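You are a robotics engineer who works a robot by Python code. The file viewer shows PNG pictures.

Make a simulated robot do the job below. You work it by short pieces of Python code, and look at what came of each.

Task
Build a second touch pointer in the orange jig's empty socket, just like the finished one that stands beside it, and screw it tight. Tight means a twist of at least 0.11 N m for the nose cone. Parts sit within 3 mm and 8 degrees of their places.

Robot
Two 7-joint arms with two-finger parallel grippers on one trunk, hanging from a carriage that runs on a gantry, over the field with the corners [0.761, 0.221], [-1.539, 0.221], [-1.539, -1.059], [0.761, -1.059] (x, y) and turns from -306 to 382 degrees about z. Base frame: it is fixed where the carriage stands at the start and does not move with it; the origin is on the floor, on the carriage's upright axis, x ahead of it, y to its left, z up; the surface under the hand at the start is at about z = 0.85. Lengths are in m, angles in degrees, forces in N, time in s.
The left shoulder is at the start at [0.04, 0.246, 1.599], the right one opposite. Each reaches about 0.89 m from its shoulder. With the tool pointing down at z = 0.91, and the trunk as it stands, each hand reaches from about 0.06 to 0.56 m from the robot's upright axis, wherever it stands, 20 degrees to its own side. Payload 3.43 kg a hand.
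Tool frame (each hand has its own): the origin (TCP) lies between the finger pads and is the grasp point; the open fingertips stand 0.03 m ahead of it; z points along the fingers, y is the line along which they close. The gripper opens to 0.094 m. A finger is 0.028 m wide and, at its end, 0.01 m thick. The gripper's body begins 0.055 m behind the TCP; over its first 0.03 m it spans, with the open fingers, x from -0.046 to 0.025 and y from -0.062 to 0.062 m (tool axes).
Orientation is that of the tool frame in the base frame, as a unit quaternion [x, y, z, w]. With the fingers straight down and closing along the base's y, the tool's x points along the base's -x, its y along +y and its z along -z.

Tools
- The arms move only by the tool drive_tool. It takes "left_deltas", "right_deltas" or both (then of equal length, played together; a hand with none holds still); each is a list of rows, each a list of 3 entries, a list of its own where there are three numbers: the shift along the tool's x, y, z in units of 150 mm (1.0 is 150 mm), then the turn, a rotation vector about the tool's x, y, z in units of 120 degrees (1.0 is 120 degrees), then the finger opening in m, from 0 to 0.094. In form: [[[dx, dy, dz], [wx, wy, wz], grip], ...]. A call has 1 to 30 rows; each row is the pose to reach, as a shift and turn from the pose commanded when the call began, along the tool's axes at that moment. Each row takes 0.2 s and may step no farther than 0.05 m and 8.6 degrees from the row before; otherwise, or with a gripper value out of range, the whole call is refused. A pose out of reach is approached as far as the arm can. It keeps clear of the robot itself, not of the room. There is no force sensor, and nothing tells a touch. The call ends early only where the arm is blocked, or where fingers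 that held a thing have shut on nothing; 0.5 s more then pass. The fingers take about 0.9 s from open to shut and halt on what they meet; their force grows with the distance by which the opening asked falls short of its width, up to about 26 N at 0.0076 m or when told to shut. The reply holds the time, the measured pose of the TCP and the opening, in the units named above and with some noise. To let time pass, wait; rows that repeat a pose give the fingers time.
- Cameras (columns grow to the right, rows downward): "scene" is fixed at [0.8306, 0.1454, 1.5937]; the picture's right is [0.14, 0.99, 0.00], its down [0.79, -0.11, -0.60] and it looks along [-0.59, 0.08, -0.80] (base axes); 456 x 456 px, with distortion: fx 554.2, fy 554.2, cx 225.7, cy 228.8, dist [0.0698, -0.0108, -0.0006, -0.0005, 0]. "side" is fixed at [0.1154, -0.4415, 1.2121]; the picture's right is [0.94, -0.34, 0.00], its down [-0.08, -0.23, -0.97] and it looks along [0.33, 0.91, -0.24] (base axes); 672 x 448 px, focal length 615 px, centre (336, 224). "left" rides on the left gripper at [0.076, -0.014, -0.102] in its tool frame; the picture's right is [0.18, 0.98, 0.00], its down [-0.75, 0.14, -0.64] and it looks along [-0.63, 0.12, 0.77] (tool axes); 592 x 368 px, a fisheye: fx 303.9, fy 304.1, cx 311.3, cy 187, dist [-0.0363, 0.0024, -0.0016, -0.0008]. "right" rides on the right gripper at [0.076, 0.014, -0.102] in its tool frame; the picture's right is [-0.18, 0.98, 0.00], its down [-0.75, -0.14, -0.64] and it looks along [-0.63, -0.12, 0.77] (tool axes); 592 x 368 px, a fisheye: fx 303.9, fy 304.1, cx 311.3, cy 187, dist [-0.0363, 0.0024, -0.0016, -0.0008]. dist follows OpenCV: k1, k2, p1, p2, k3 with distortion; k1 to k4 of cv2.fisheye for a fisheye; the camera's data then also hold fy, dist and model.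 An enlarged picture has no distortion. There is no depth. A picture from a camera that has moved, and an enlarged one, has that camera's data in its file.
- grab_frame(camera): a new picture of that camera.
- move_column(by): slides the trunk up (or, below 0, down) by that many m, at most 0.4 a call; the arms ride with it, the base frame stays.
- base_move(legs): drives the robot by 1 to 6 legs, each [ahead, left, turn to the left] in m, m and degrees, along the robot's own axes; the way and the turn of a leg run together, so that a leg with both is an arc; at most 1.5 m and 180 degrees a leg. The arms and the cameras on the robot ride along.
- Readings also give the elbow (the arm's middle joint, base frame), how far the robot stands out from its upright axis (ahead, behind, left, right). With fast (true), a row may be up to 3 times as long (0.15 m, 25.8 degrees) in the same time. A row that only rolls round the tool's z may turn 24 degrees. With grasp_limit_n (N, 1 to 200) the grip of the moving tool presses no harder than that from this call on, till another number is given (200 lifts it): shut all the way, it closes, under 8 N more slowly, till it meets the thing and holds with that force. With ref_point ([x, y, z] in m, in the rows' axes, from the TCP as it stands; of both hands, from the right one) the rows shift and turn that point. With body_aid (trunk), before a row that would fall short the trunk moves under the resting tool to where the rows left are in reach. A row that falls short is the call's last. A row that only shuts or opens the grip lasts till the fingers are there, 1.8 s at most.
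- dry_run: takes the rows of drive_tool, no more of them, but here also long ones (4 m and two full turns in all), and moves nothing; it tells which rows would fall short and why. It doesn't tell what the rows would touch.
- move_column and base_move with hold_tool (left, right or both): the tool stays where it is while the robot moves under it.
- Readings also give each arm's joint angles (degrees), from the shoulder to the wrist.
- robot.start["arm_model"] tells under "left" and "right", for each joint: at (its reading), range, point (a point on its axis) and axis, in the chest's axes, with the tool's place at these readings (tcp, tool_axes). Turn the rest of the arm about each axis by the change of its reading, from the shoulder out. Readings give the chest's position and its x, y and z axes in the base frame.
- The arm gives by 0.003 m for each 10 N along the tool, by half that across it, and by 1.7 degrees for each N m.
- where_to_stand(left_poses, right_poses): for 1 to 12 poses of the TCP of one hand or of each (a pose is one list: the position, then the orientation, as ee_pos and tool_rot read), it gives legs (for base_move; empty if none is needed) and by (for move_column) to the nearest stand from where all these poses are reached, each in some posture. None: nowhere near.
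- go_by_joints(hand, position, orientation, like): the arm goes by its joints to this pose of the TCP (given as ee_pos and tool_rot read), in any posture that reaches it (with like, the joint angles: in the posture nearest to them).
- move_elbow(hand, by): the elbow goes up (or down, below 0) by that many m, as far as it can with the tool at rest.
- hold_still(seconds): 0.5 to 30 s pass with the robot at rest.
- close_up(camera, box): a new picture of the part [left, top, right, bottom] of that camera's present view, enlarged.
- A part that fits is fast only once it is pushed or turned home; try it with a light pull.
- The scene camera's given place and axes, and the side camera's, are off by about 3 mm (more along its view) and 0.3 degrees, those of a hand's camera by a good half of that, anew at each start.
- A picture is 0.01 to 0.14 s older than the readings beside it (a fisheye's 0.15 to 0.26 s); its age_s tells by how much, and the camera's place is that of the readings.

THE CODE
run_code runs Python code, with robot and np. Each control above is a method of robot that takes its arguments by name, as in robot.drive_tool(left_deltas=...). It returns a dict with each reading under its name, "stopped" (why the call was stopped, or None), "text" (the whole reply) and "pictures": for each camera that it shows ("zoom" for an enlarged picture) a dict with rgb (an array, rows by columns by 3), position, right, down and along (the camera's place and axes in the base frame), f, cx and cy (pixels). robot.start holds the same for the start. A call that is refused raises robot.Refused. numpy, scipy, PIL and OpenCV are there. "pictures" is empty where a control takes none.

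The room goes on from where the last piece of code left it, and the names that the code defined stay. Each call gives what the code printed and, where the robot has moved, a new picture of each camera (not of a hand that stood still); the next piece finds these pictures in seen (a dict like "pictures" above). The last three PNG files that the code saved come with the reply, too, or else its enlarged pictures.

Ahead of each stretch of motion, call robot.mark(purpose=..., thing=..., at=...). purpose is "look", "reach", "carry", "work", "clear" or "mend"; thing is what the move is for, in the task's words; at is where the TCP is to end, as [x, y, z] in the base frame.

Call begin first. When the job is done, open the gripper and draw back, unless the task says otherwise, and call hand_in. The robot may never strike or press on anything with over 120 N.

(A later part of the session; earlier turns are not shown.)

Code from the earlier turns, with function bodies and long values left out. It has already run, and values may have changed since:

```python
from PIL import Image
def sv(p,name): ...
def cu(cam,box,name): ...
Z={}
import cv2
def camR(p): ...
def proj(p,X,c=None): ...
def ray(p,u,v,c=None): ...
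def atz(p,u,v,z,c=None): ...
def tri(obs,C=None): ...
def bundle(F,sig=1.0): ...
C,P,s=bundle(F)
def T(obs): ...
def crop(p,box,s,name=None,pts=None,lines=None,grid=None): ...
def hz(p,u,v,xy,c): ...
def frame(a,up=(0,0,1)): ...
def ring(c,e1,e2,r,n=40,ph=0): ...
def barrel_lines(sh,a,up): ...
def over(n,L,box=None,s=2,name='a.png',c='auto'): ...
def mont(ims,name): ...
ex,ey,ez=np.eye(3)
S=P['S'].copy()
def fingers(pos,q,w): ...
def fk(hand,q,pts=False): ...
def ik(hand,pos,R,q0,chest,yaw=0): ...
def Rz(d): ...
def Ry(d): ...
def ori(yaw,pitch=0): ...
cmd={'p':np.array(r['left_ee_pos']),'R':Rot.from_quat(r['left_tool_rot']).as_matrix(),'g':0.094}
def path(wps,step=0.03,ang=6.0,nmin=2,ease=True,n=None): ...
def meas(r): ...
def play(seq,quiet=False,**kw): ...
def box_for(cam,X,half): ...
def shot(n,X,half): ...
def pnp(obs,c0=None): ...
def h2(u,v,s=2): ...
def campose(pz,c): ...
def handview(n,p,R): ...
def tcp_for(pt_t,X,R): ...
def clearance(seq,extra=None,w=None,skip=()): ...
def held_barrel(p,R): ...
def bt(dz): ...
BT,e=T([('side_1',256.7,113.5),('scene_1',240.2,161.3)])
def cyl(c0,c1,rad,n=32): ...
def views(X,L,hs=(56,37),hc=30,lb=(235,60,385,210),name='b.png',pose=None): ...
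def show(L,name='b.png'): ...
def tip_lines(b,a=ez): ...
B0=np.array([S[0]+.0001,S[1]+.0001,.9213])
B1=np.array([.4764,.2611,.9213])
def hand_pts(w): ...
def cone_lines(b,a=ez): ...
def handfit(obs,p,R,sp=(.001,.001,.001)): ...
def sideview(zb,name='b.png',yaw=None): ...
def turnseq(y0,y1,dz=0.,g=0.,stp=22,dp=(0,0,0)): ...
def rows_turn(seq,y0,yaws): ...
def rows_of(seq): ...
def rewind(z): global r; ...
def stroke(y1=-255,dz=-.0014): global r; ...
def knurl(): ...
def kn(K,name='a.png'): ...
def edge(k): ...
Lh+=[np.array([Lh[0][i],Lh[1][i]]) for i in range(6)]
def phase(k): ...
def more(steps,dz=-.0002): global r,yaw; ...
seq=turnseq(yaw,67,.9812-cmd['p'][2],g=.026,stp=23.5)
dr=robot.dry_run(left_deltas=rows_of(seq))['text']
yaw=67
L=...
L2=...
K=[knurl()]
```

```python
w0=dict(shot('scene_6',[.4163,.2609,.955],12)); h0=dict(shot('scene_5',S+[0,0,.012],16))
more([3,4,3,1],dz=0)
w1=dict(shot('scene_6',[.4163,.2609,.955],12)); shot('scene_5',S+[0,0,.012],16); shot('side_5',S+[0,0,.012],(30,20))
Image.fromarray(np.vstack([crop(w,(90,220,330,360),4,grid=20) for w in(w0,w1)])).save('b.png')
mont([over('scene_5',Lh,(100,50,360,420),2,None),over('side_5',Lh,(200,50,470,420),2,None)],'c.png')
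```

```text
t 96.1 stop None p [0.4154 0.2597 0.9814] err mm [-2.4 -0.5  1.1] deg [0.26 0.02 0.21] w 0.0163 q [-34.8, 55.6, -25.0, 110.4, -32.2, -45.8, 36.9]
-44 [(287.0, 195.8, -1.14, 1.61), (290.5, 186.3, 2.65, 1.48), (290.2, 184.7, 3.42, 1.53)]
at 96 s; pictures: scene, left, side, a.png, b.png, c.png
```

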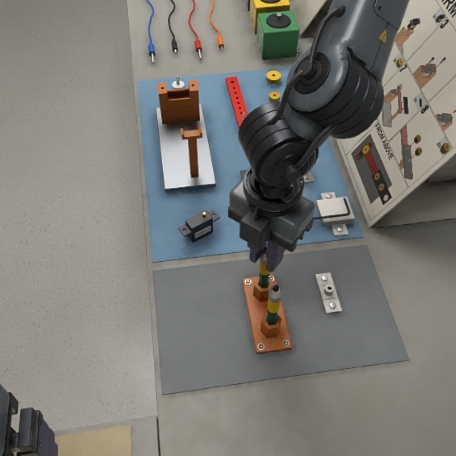

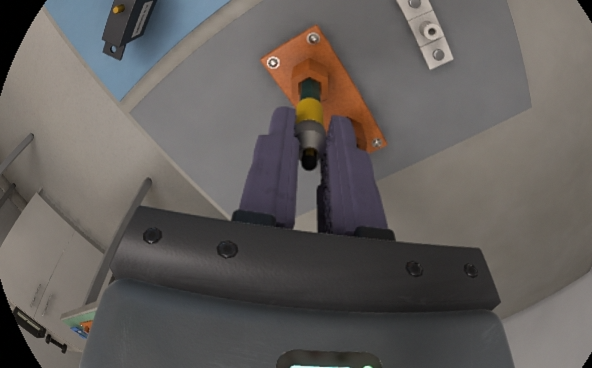

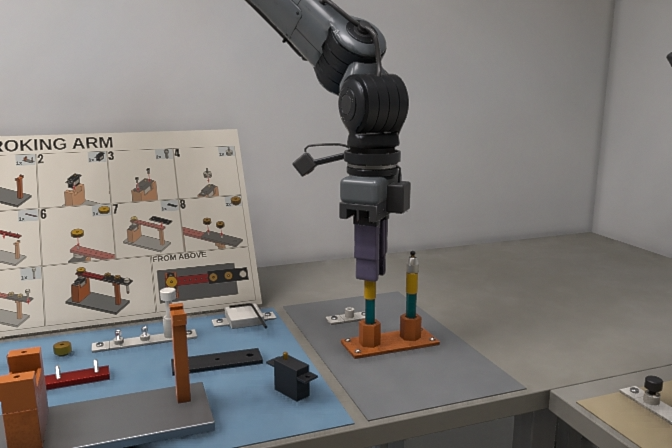

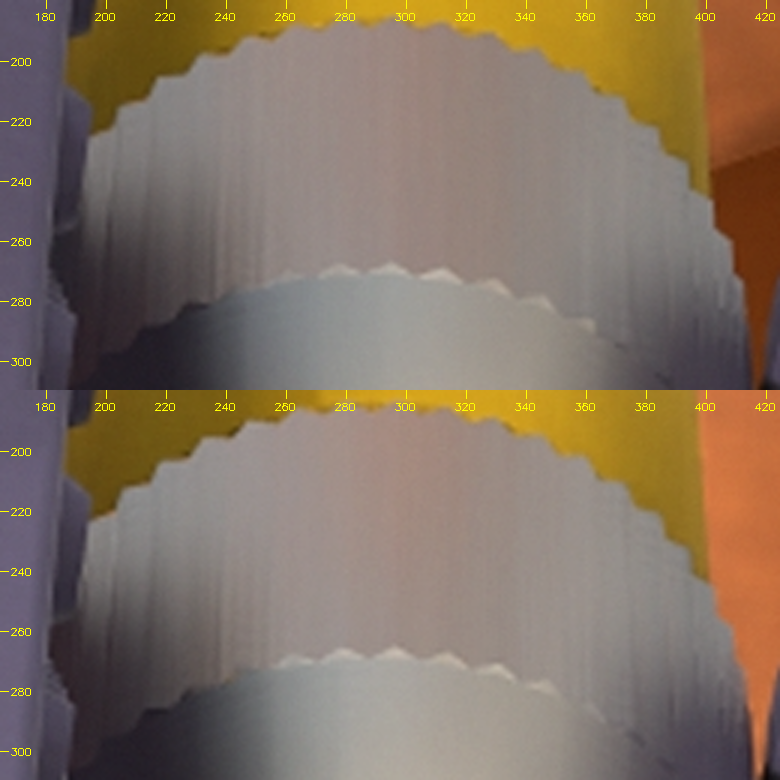

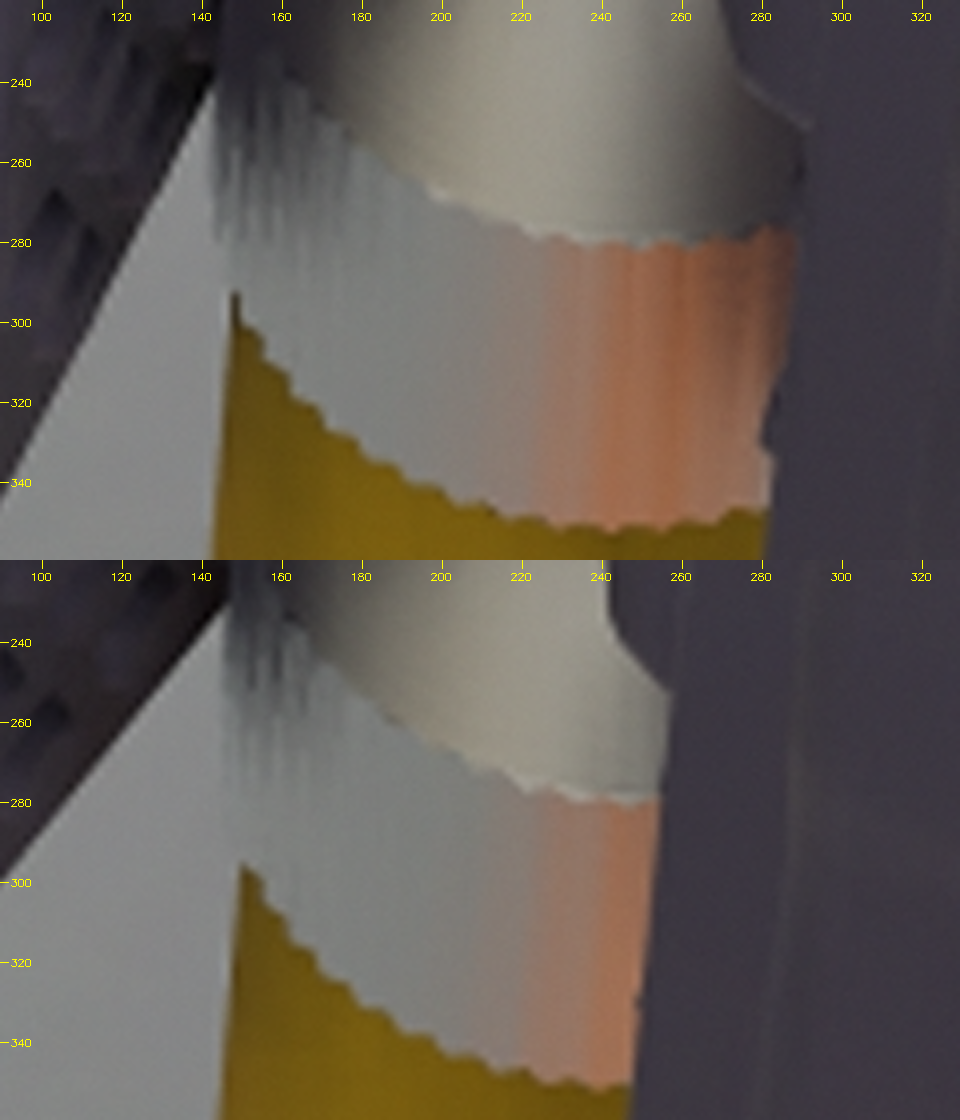

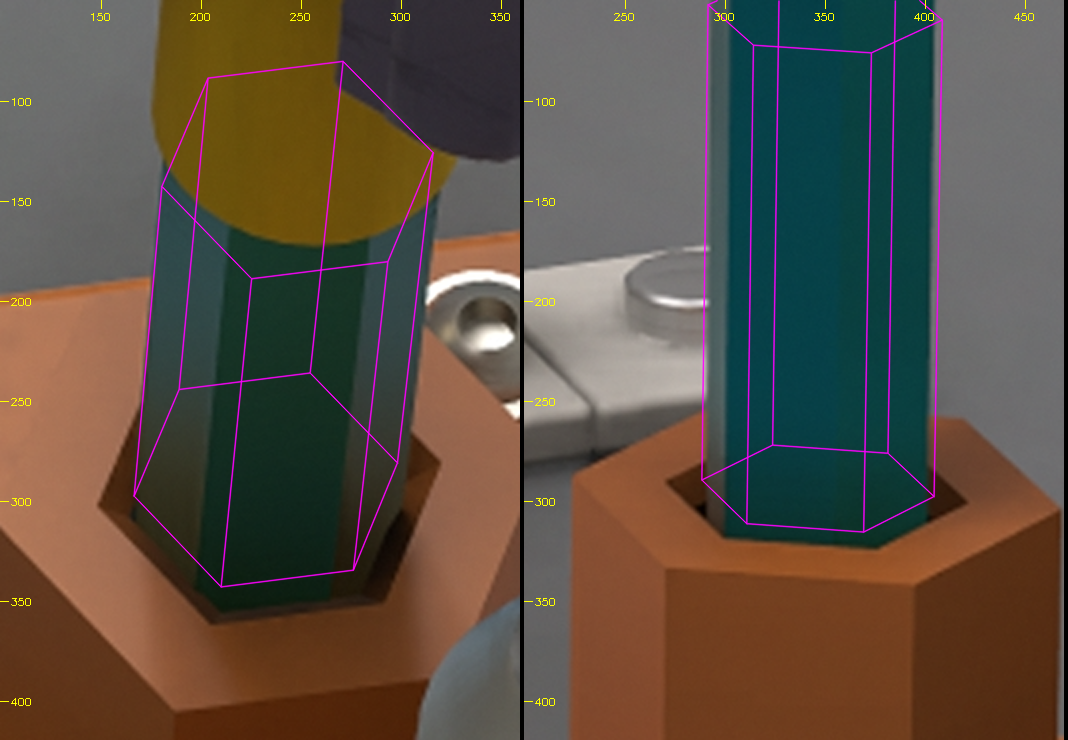

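```python
p,R=cmd['p'],cmd['R']
feat={'cam':p+R@[.088,-.016,-.118],'bump':p+R@[-.046,0,-.09],'body':p+R@[-.025,.045,-.07]}
def fshots():
    o={}
    for k,X in feat.items():
        o['scene',k]=dict(shot('scene_7',X,20)); o['side',k]=dict(shot('side_7',X,(36,24)))
    o['left','a']=robot.close_up(camera='left',box=[380,0,470,80])['pictures']['zoom']
    o['left','b']=robot.close_up(camera='left',box=[80,0,170,80])['pictures']['zoom']
    return o
A0=fshots(); h1=dict(Z['scene_5'])
robot.mark(purpose='clear',thing='nose cone',at=[.4164,.2609,.9808])
r=play([(p.copy(),R,.03)])
A1=fshots()
shot('scene_5',S+[0,0,.012],16); shot('side_5',S+[0,0,.012],(30,20))
Z['scene_h0']=h0; Z['scene_h1']=h1
mont([over(n,Lh,(130,130,340,380),2,None) for n in('scene_h0','scene_h1','scene_5')],'c.png')
Image.fromarray(np.vstack([np.hstack([A[('scene',k)]['rgb'] for k in feat]) for A in(A0,A1)])).save('b.png')
```

```text
t 96.8 stop None p [0.4152 0.2597 0.9813] err mm [-2.6 -0.5  1. ] deg [0.26 0.02 0.21] w 0.0298 q [-34.8, 55.6, -25.0, 110.4, -32.2, -45.8, 36.9]
at 97 s; pictures: scene, left, side, c.png, b.png
```

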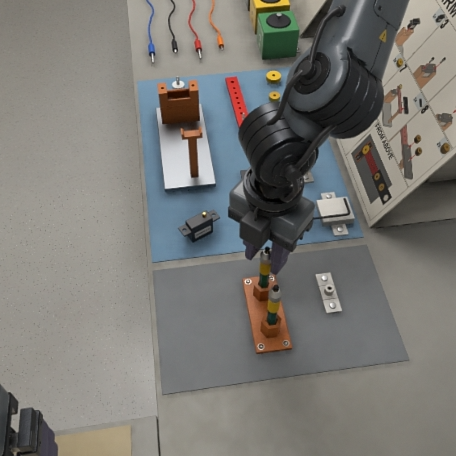

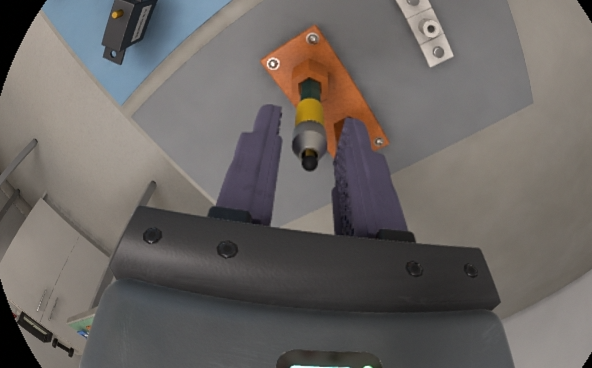

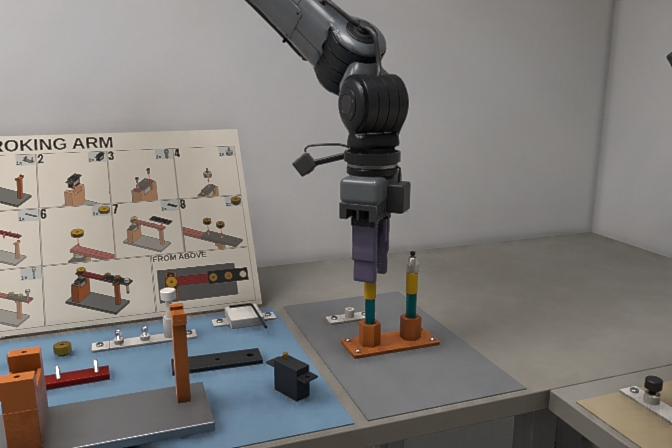

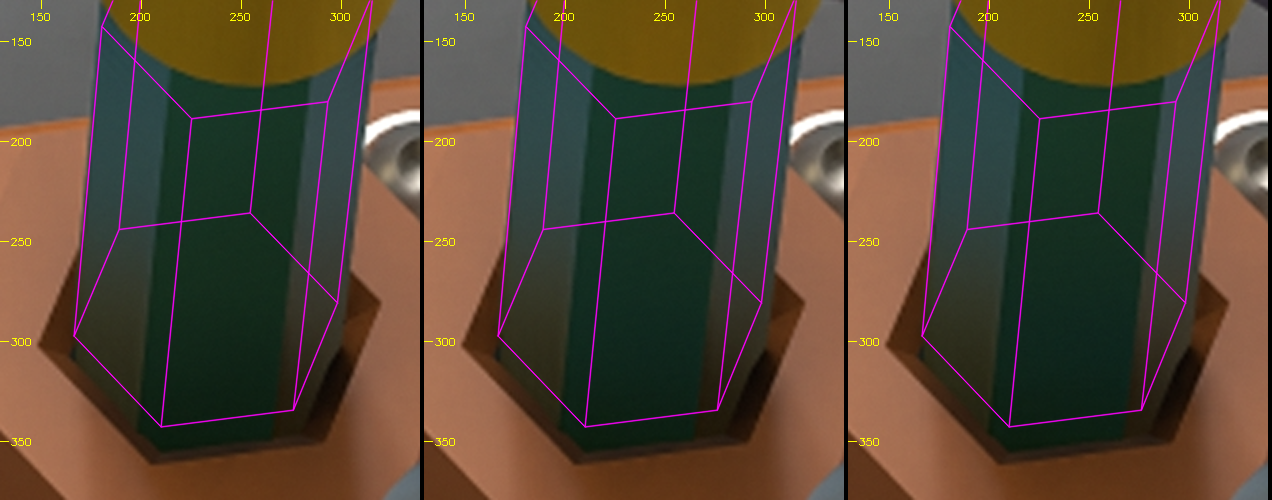

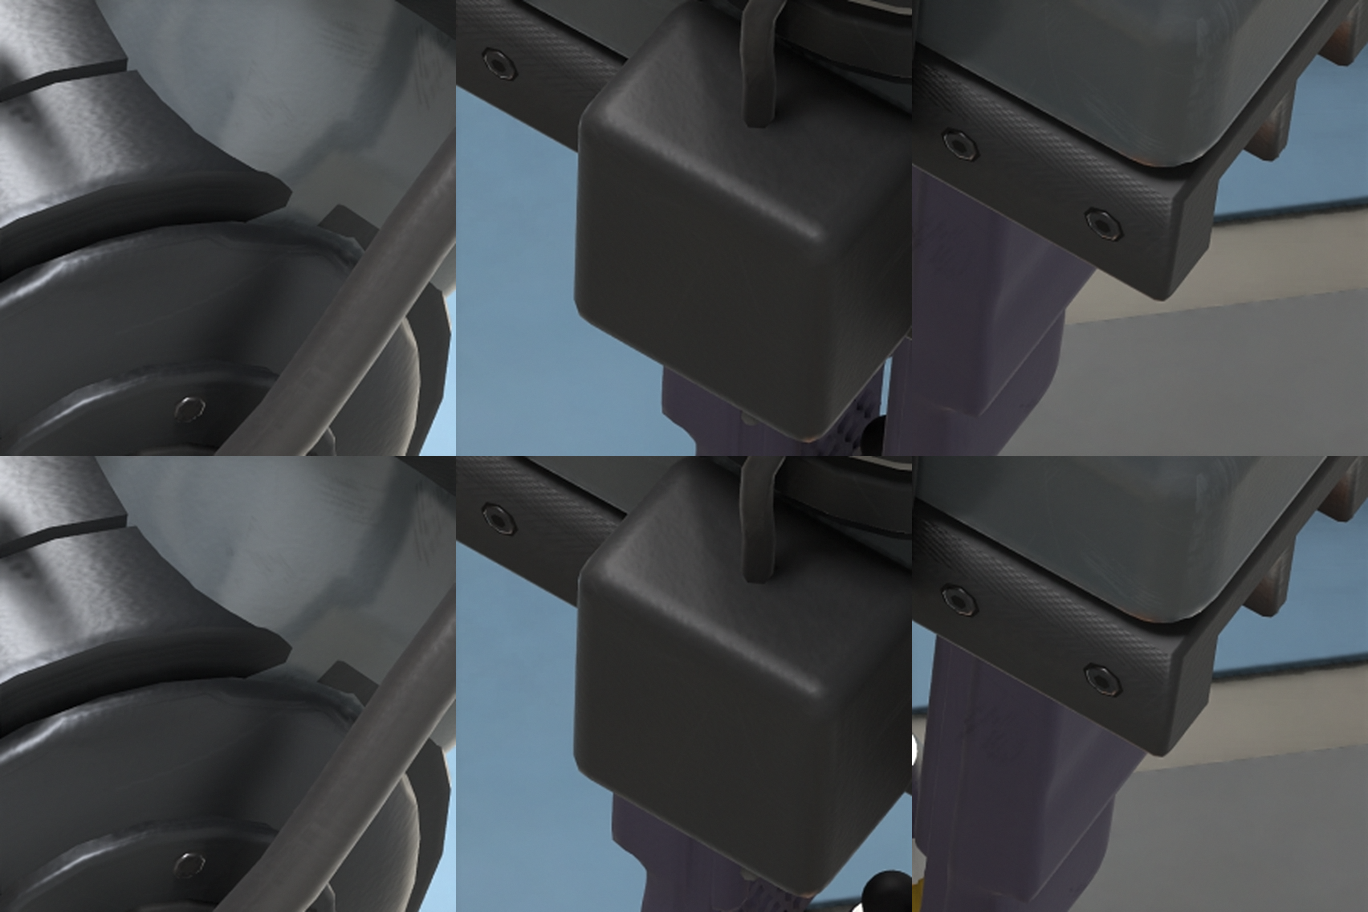

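```python
from scipy.ndimage import map_coordinates
w2=dict(shot('scene_6',[.4163,.2609,.955],12))
def wphase(w,a0=-75,a1=-15,z=.9497):
    im=w['rgb'].astype(float); Bc=im[...,2]
    th=np.radians(np.arange(a0,a1,.25)); rr=np.arange(.0070,.0100,.00002); out=[]
    for t in th:
        X=np.array([.4162,.2609,z])+np.outer(rr,[np.cos(t),np.sin(t),0]); uv=proj(w,X,C['scene'])
        v=map_coordinates(Bc,[uv[:,1],uv[:,0]],order=1); m=(v[:10].mean()+v[-10:].mean())/2; out.append(rr[np.argmax(v<m)])
    out=np.array(out)*1000; A_=np.c_[np.cos(th),np.sin(th)]; co=np.linalg.lstsq(A_,out-8.4,rcond=None)[0]; res=out-np.polyval(np.polyfit(th,out,2),th)
    ns=np.arange(35,65,.5); n=ns[np.argmax([abs((res*np.exp(1j*k*th)).sum()) for k in ns])]
    zc=(res*np.exp(1j*48*th)).sum(); return co.round(2),n,round(np.degrees(np.angle(zc))/48,2),round(abs(zc)/len(th)*2,3)
for w in(w0,w1,w2): print(w['f'],wphase(w))
print(K[-1]['f'],K[-1]['age_s'])
def twist(z):
    im=z['rgb'].astype(float); o=[]
    for h in(.002,.008,.014):
        ys=np.arange(-.0085,.0085,.00002); X=np.c_[np.full(len(ys),S[0]+.006),S[1]+ys,np.full(len(ys),S[2]+h)]; uv=proj(z,X,C['scene'])
        v=np.mean([map_coordinates(im[...,0],[uv[:,1]+d,uv[:,0]-.1*d],order=1) for d in range(-4,5)],0)
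        from scipy.ndimage import gaussian_filter1d as gf
        g=gf(v,8,order=1); m1=(ys>-.0058)&(ys<-.002); m2=(ys>.001)&(ys<.005)
        o.append((ys[m1][np.argmin(g[m1])]+ys[m2][np.argmax(g[m2])])/2)
    return np.degrees(np.arcsin(np.array(o)/.006)).round(1)
shot('scene_5',S+[0,0,.012],16)
print([twist(z) for z in(h0,h1,Z['scene_5'])])
sideview(.9497)
```

```text
8852.5 (array([0.71, 0.76]), np.float64(36.5), np.float64(-1.61), np.float64(0.049))
8852.5 (array([0.7 , 0.99]), np.float64(47.5), np.float64(3.67), np.float64(0.13))
8852.5 (array([0.74, 1.06]), np.float64(45.5), np.float64(-1.39), np.float64(0.067))
2208.4 0.221
[array([-10.6, -10.7, -11. ]), array([-11.8, -11.7, -11.7]), array([-8.7, -8.7, -8.8])]
at 97 s; pictures: b.png
```

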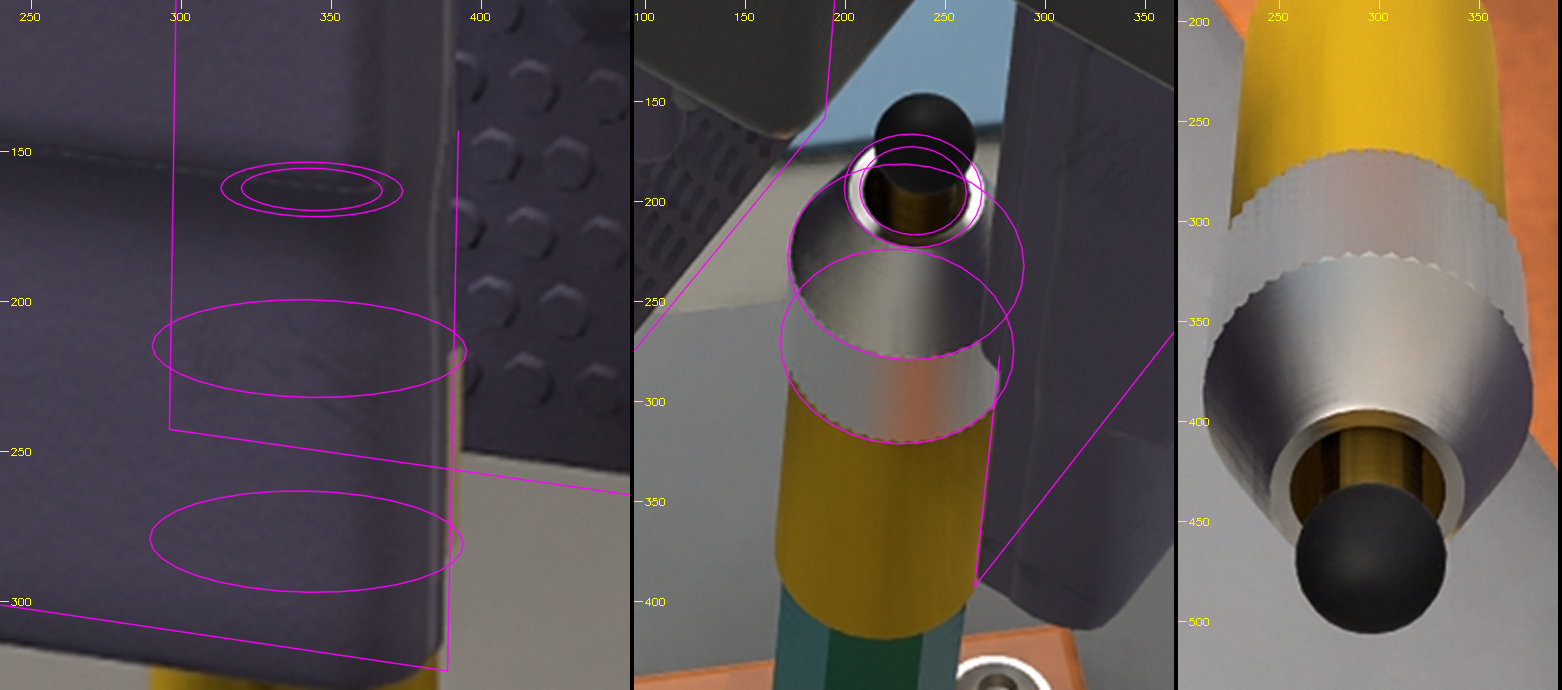

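```python
robot.mark(purpose='work',thing='touch pointer pressed home and its nose cone checked tight',at=[.4164,.2609,.9808])
p=cmd['p']+[0,.0004,0]; R=cmd['R']
r=play([(p,R,.03),(p,R,0.)]) if False else play([(cmd['p'].copy(),R,0.)])
def fz():
    return dict(shot('side_8',BT+[0,0,.002],(42,28))),dict(shot('side_9',BT+[0,0,.085],(42,28))),dict(shot('scene_6',[.4163,.2609,.955],12))
G0=fz(); p=cmd['p'].copy()
r=play([(p+[0,0,dz],R,0.) for dz in(-.002,-.0045,-.0055)])
G1=fz()
def shift(a,b,box):
    l,t,rr,bb=box; g=lambda z:cv2.cvtColor(z['rgb'],cv2.COLOR_RGB2GRAY).astype(np.float32)
    m=cv2.matchTemplate(g(b)[t-35:bb+35,l-15:rr+15],g(a)[t:bb,l:rr],cv2.TM_CCOEFF_NORMED); y,x=np.unravel_index(m.argmax(),m.shape); return x-15,y-35,round(float(m.max()),3)
print(shift(G0[0],G1[0],(260,120,380,200)),shift(G0[1],G1[1],(150,100,520,330)))
mont([crop(G[0],(200,100,480,400),2,grid=20) for G in(G0,G1)],'b.png')
```

```text
t 97.9 stop None p [0.4153 0.2597 0.9814] err mm [-2.5 -0.5  1.1] deg [0.26 0.02 0.21] w 0.0162 q [-34.8, 55.6, -25.0, 110.4, -32.2, -45.8, 36.9]
t 98.8 stop None p [0.4178 0.2607 0.9785] err mm [0.  0.5 3.7] deg [0.15 0.06 0.1 ] w 0.0163 q [-34.5, 55.2, -25.2, 110.0, -32.1, -45.9, 36.6]
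(np.int64(5), np.int64(10), 0.987) (np.int64(5), np.int64(11), 0.996)
at 99 s; pictures: scene, left, side, b.png
```

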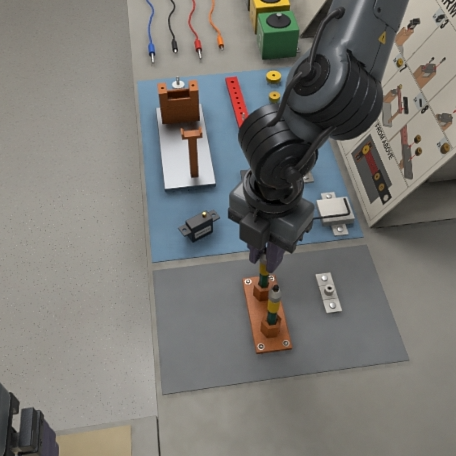

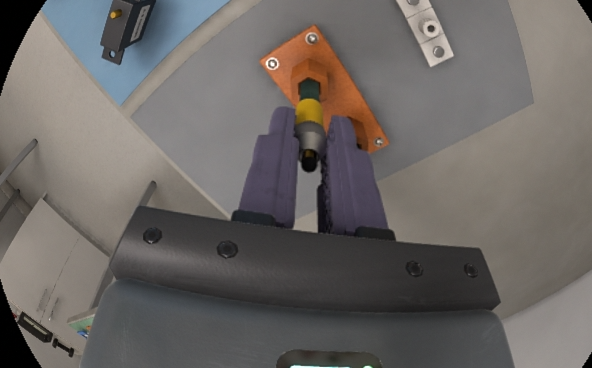

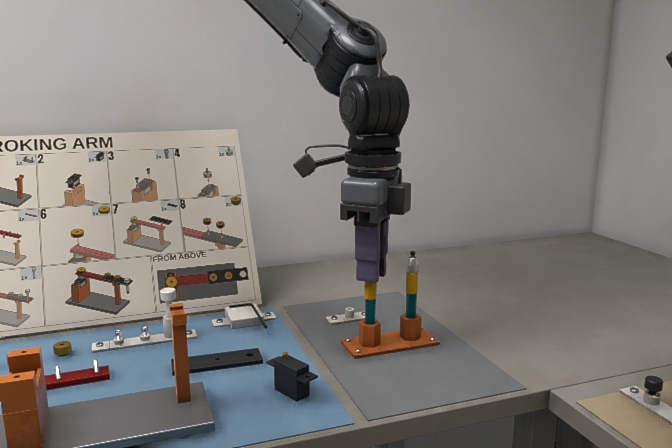

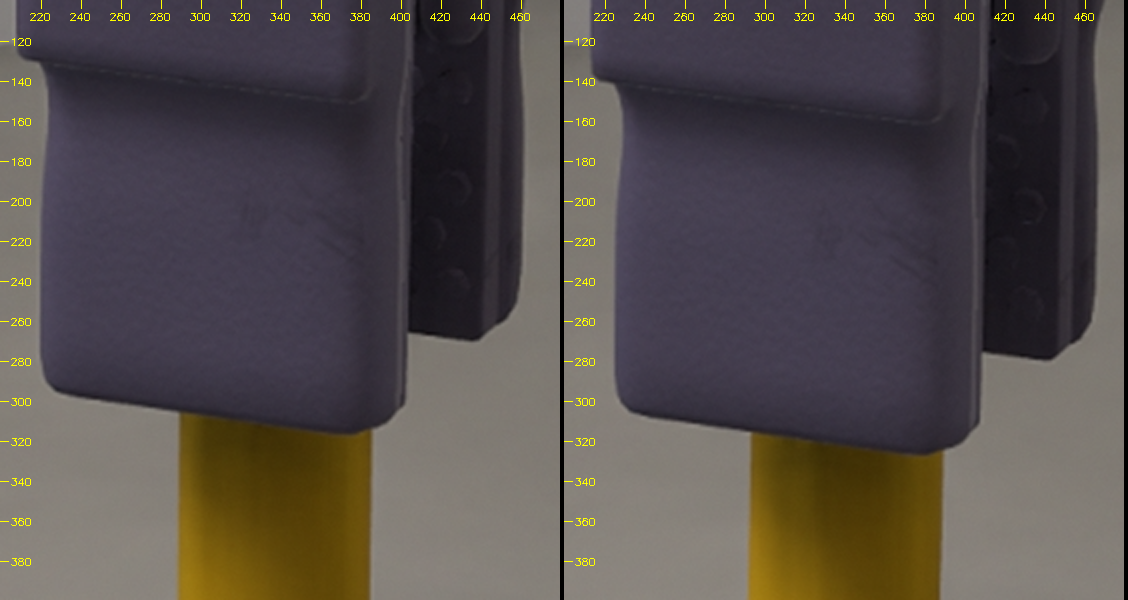

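```python
k2=knurl(); print(phase(K[-1]),phase(k2))
shot('scene_5',S+[0,0,.012],16); print(twist(Z['scene_5']),wphase(G0[2]),wphase(G1[2]))
shot('side_5',B0,(42,28))
L2=cyl(B0,B0+[0,0,.0282],.0078)
mont([crop(G0[2],(100,0,400,400),2,grid=20),crop(G1[2],(100,0,400,400),2,grid=20),over('side_5',L2,(270,0,410,400),2,None)],'b.png')
```

```text
(290.2, 184.7, 3.42, 1.53) (290.2, 193.4, 3.45, 1.45)
[-5.5 -5.5 -5.8] (array([0.56, 0.85]), np.float64(49.0), np.float64(1.73), np.float64(0.105)) (array([1.49, 0.83]), np.float64(37.5), np.float64(2.59), np.float64(0.057))
at 99 s; pictures: b.png
```

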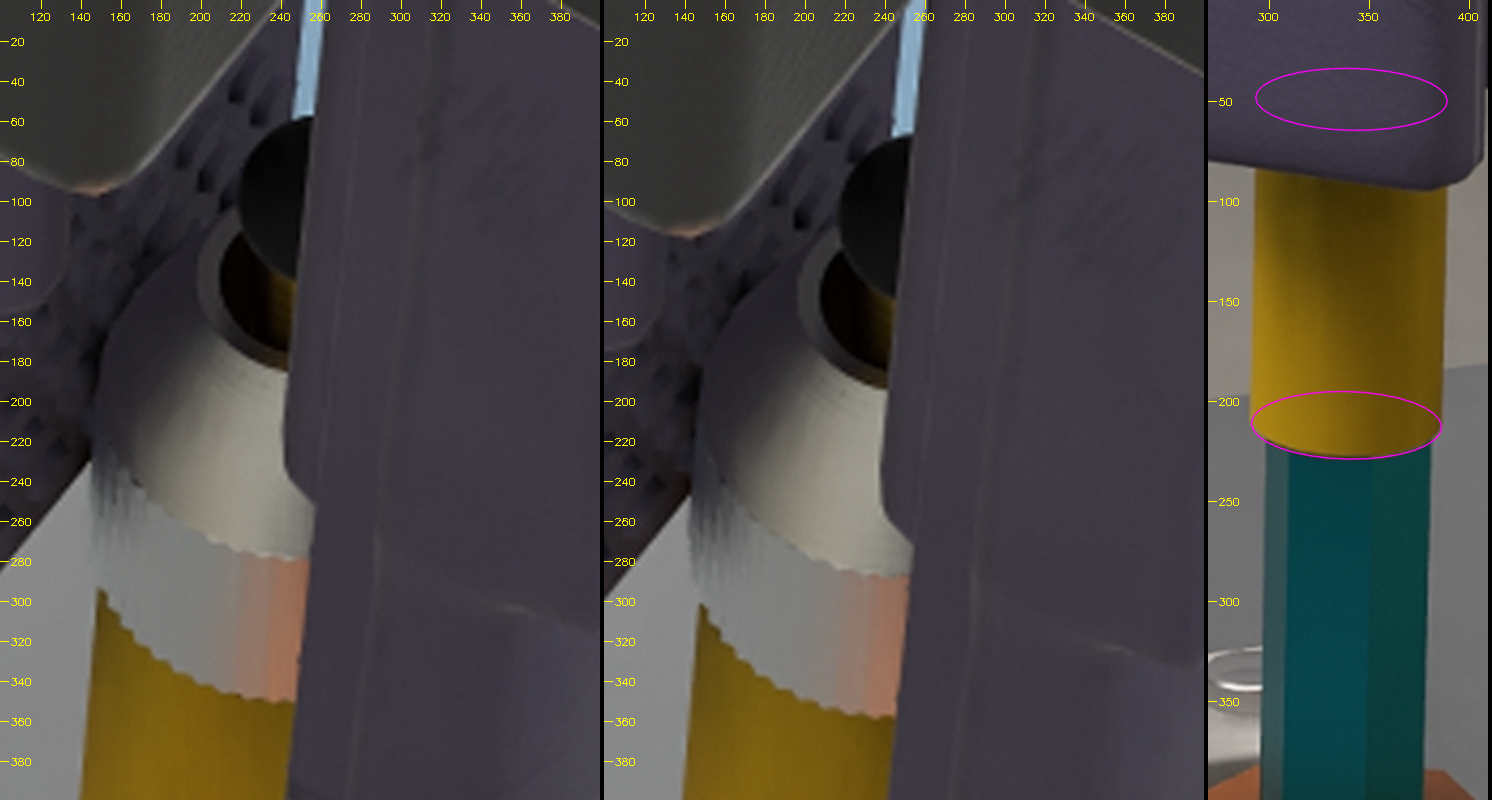

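```python
robot.mark(purpose='work',thing='nose cone, screwed tight',at=[.4164,.2609,.979])
p=cmd['p'].copy()
seq=[(p+[0,0,dz],ori(yaw-a),0.) for dz,a in[(.002,0),(.0034,3),(.0036,9),(.0036,16),(.0036,22),(.0036,25)]]
r=play(seq); yaw-=25
w3=dict(shot('scene_6',[.4163,.2609,.955],12)); shot('scene_5',S+[0,0,.012],16); K.append(knurl())
print('barrel',twist(Z['scene_5']),'cone',wphase(w3,-85,-42),'before',wphase(w1,-85,-42),twist(h1),phase(K[-1]))
mont([crop(w1,(130,220,270,360),5,grid=20),crop(w3,(130,220,270,360),5,grid=20)],'b.png')
```

```text
t 100.3 stop None p [0.4173 0.2604 0.978 ] err mm [-0.5  0.2 -0.4] deg [0.   0.   0.44] w 0.0159 q [-30.2, 58.9, -32.0, 110.1, -30.3, -44.7, 15.7]
barrel [-9.6 -9.4 -9.4] cone (array([1.84, 1.64]), np.float64(35.0), np.float64(-3.08), np.float64(0.181)) before (array([2.18, 1.82]), np.float64(50.5), np.float64(-3.66), np.float64(0.11)) [-11.8 -11.7 -11.7] (291.5, 192.8, -0.15, 1.4)
at 100 s; pictures: scene, left, side, b.png
```

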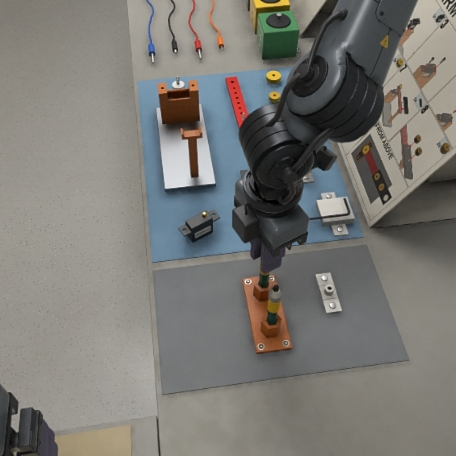

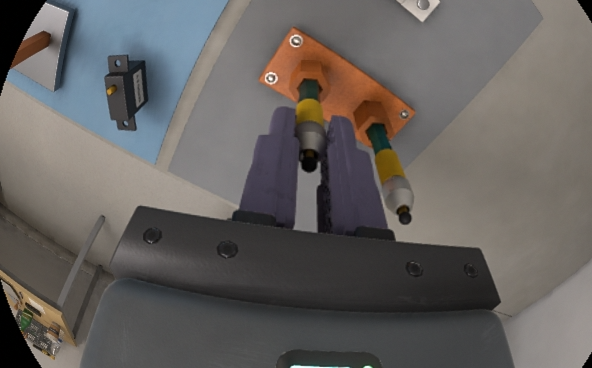

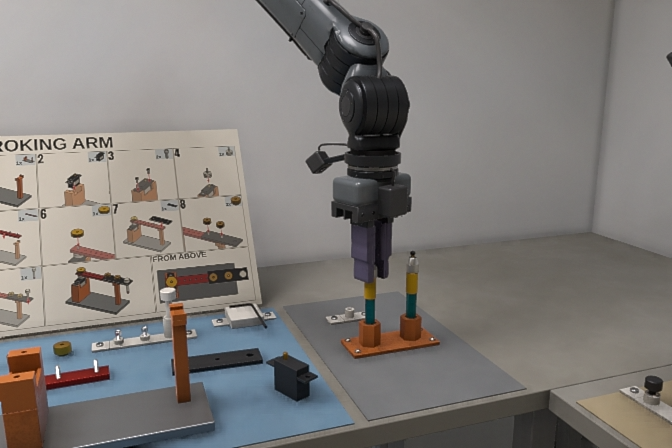

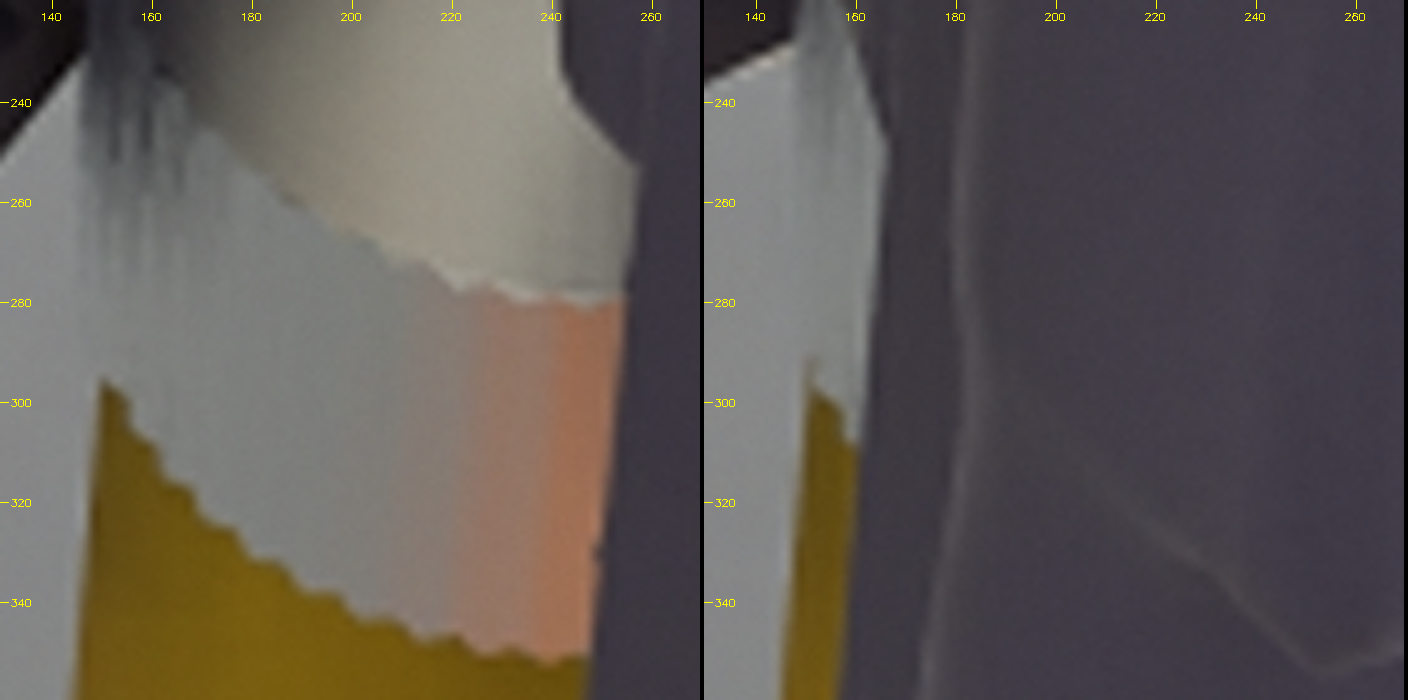

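```python
Pend=np.array([.375,.262,1.075])
robot.mark(purpose='clear',thing='finished second touch pointer',at=Pend.tolist())
p=cmd['p'].copy()
r=play([(p,ori(yaw+4),0.),(p,ori(yaw+8),0.),(p,ori(yaw+8),.04)]); yaw+=8
seq=path([(p+[0,0,.045],ori(yaw),.04),(Pend,ori(yaw+15),.06)],step=.022)
cl=clearance(seq); dr=robot.dry_run(left_deltas=rows_of(seq))['text']; print(cl,dr); assert 'every row' in dr
r=play(seq)
shot('scene_5',S+[0,0,.012],16); w4=dict(shot('scene_6',[.4163,.2609,.955],12))
print('barrel',twist(Z['scene_5']),'cone',wphase(w4),'earlier',wphase(w1),wphase(w2))
shot('side_1',[.446,.261,.92],(84,56)); shot('scene_1',[.446,.261,.92],48)
mont([Z['side_1']['rgb'],Z['scene_1']['rgb']],'a.png')
shot('side_2',[.4163,.2609,.945],(48,32)); shot('side_4',[.4764,.2611,.945],(48,32))
def ref(x,y): return cone_lines(np.array([x,y,.9500]))+cyl(np.array([x,y,.9214]),np.array([x,y,.9215]),.0078)+[ring(np.array([x,y,.9758]),np.array([.92,-.39,0]),ez,.0036)]
mont([over('side_2',ref(.4163,.2609),(270,0,410,400),2,None),over('side_4',ref(.4765,.2611),(270,0,410,400),2,None),over('scene_1',ref(.4163,.2609)+ref(.4765,.2611),(150,0,330,400),2,None)],'b.png')
```

```text
t 101.6 stop None p [0.416  0.2606 0.9799] err mm [-1.8  0.4  1.5] deg [ 0.16  0.04 -0.34] w 0.0399 q [-31.5, 58.0, -30.1, 110.1, -30.7, -45.0, 22.0]
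{'finished': 10.8, 'socket': 69.0, 'servo': 107.1, 'tip': 112.5, 'cone': 106.4, 'barrel': 15.3, 'barrel2': 12.5, 'socket2': 69.8, 'table': 105.4} every row is in reach
t 103.4 stop None p [0.3736 0.2616 1.0775] err mm [-1.4 -0.4  2.5] deg [-0.19 -0.17  0.35] w 0.0598 q [-50.9, 77.0, -21.4, 130.5, -24.6, -46.1, 49.9]
barrel [-0.9 -0.9 -0.9] cone (array([0.63, 1.17]), np.float64(47.0), np.float64(-2.16), np.float64(0.118)) earlier (array([0.7 , 0.99]), np.float64(47.5), np.float64(3.67), np.float64(0.13)) (array([0.74, 1.06]), np.float64(45.5), np.float64(-1.39), np.float64(0.067))
at 103 s; pictures: scene, left, side, a.png, b.png
```

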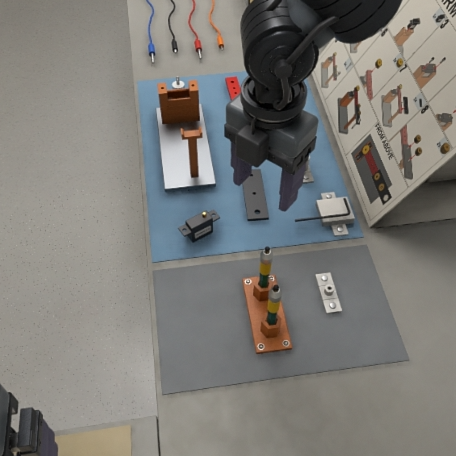

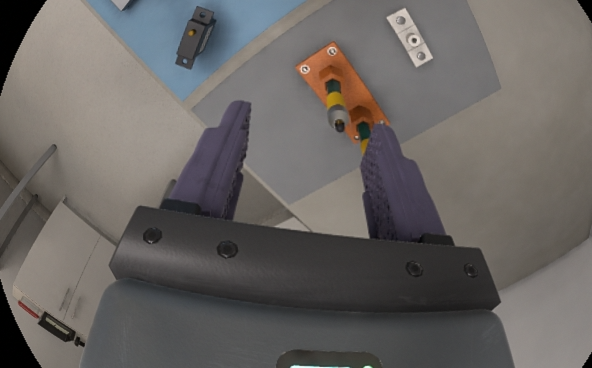

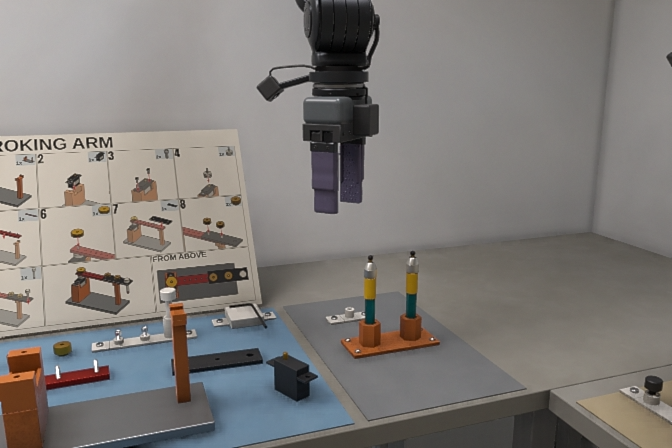

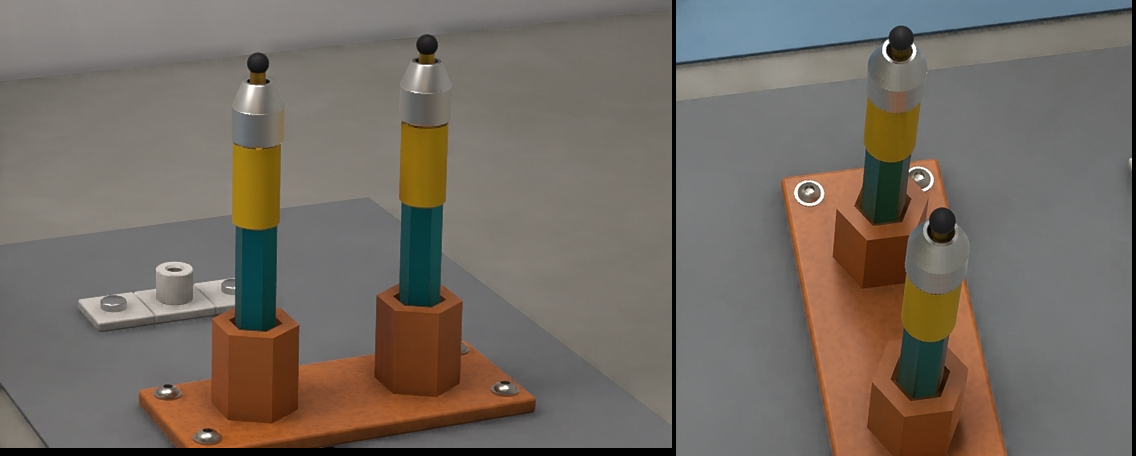

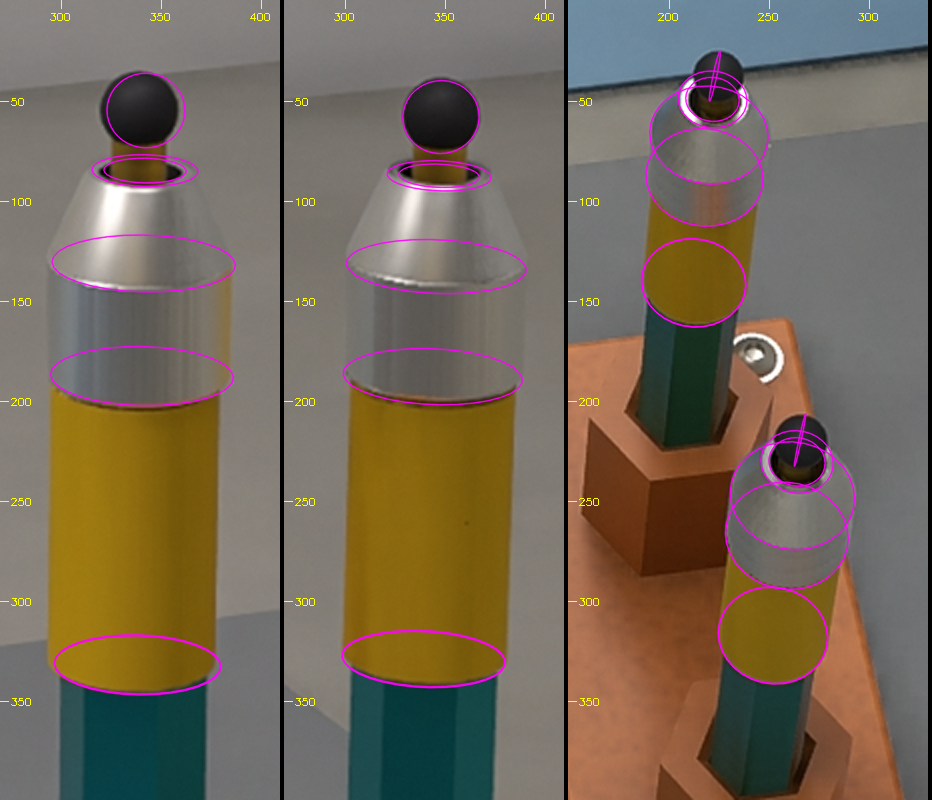

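Request:
hand_in()

```text
Handed in.
```

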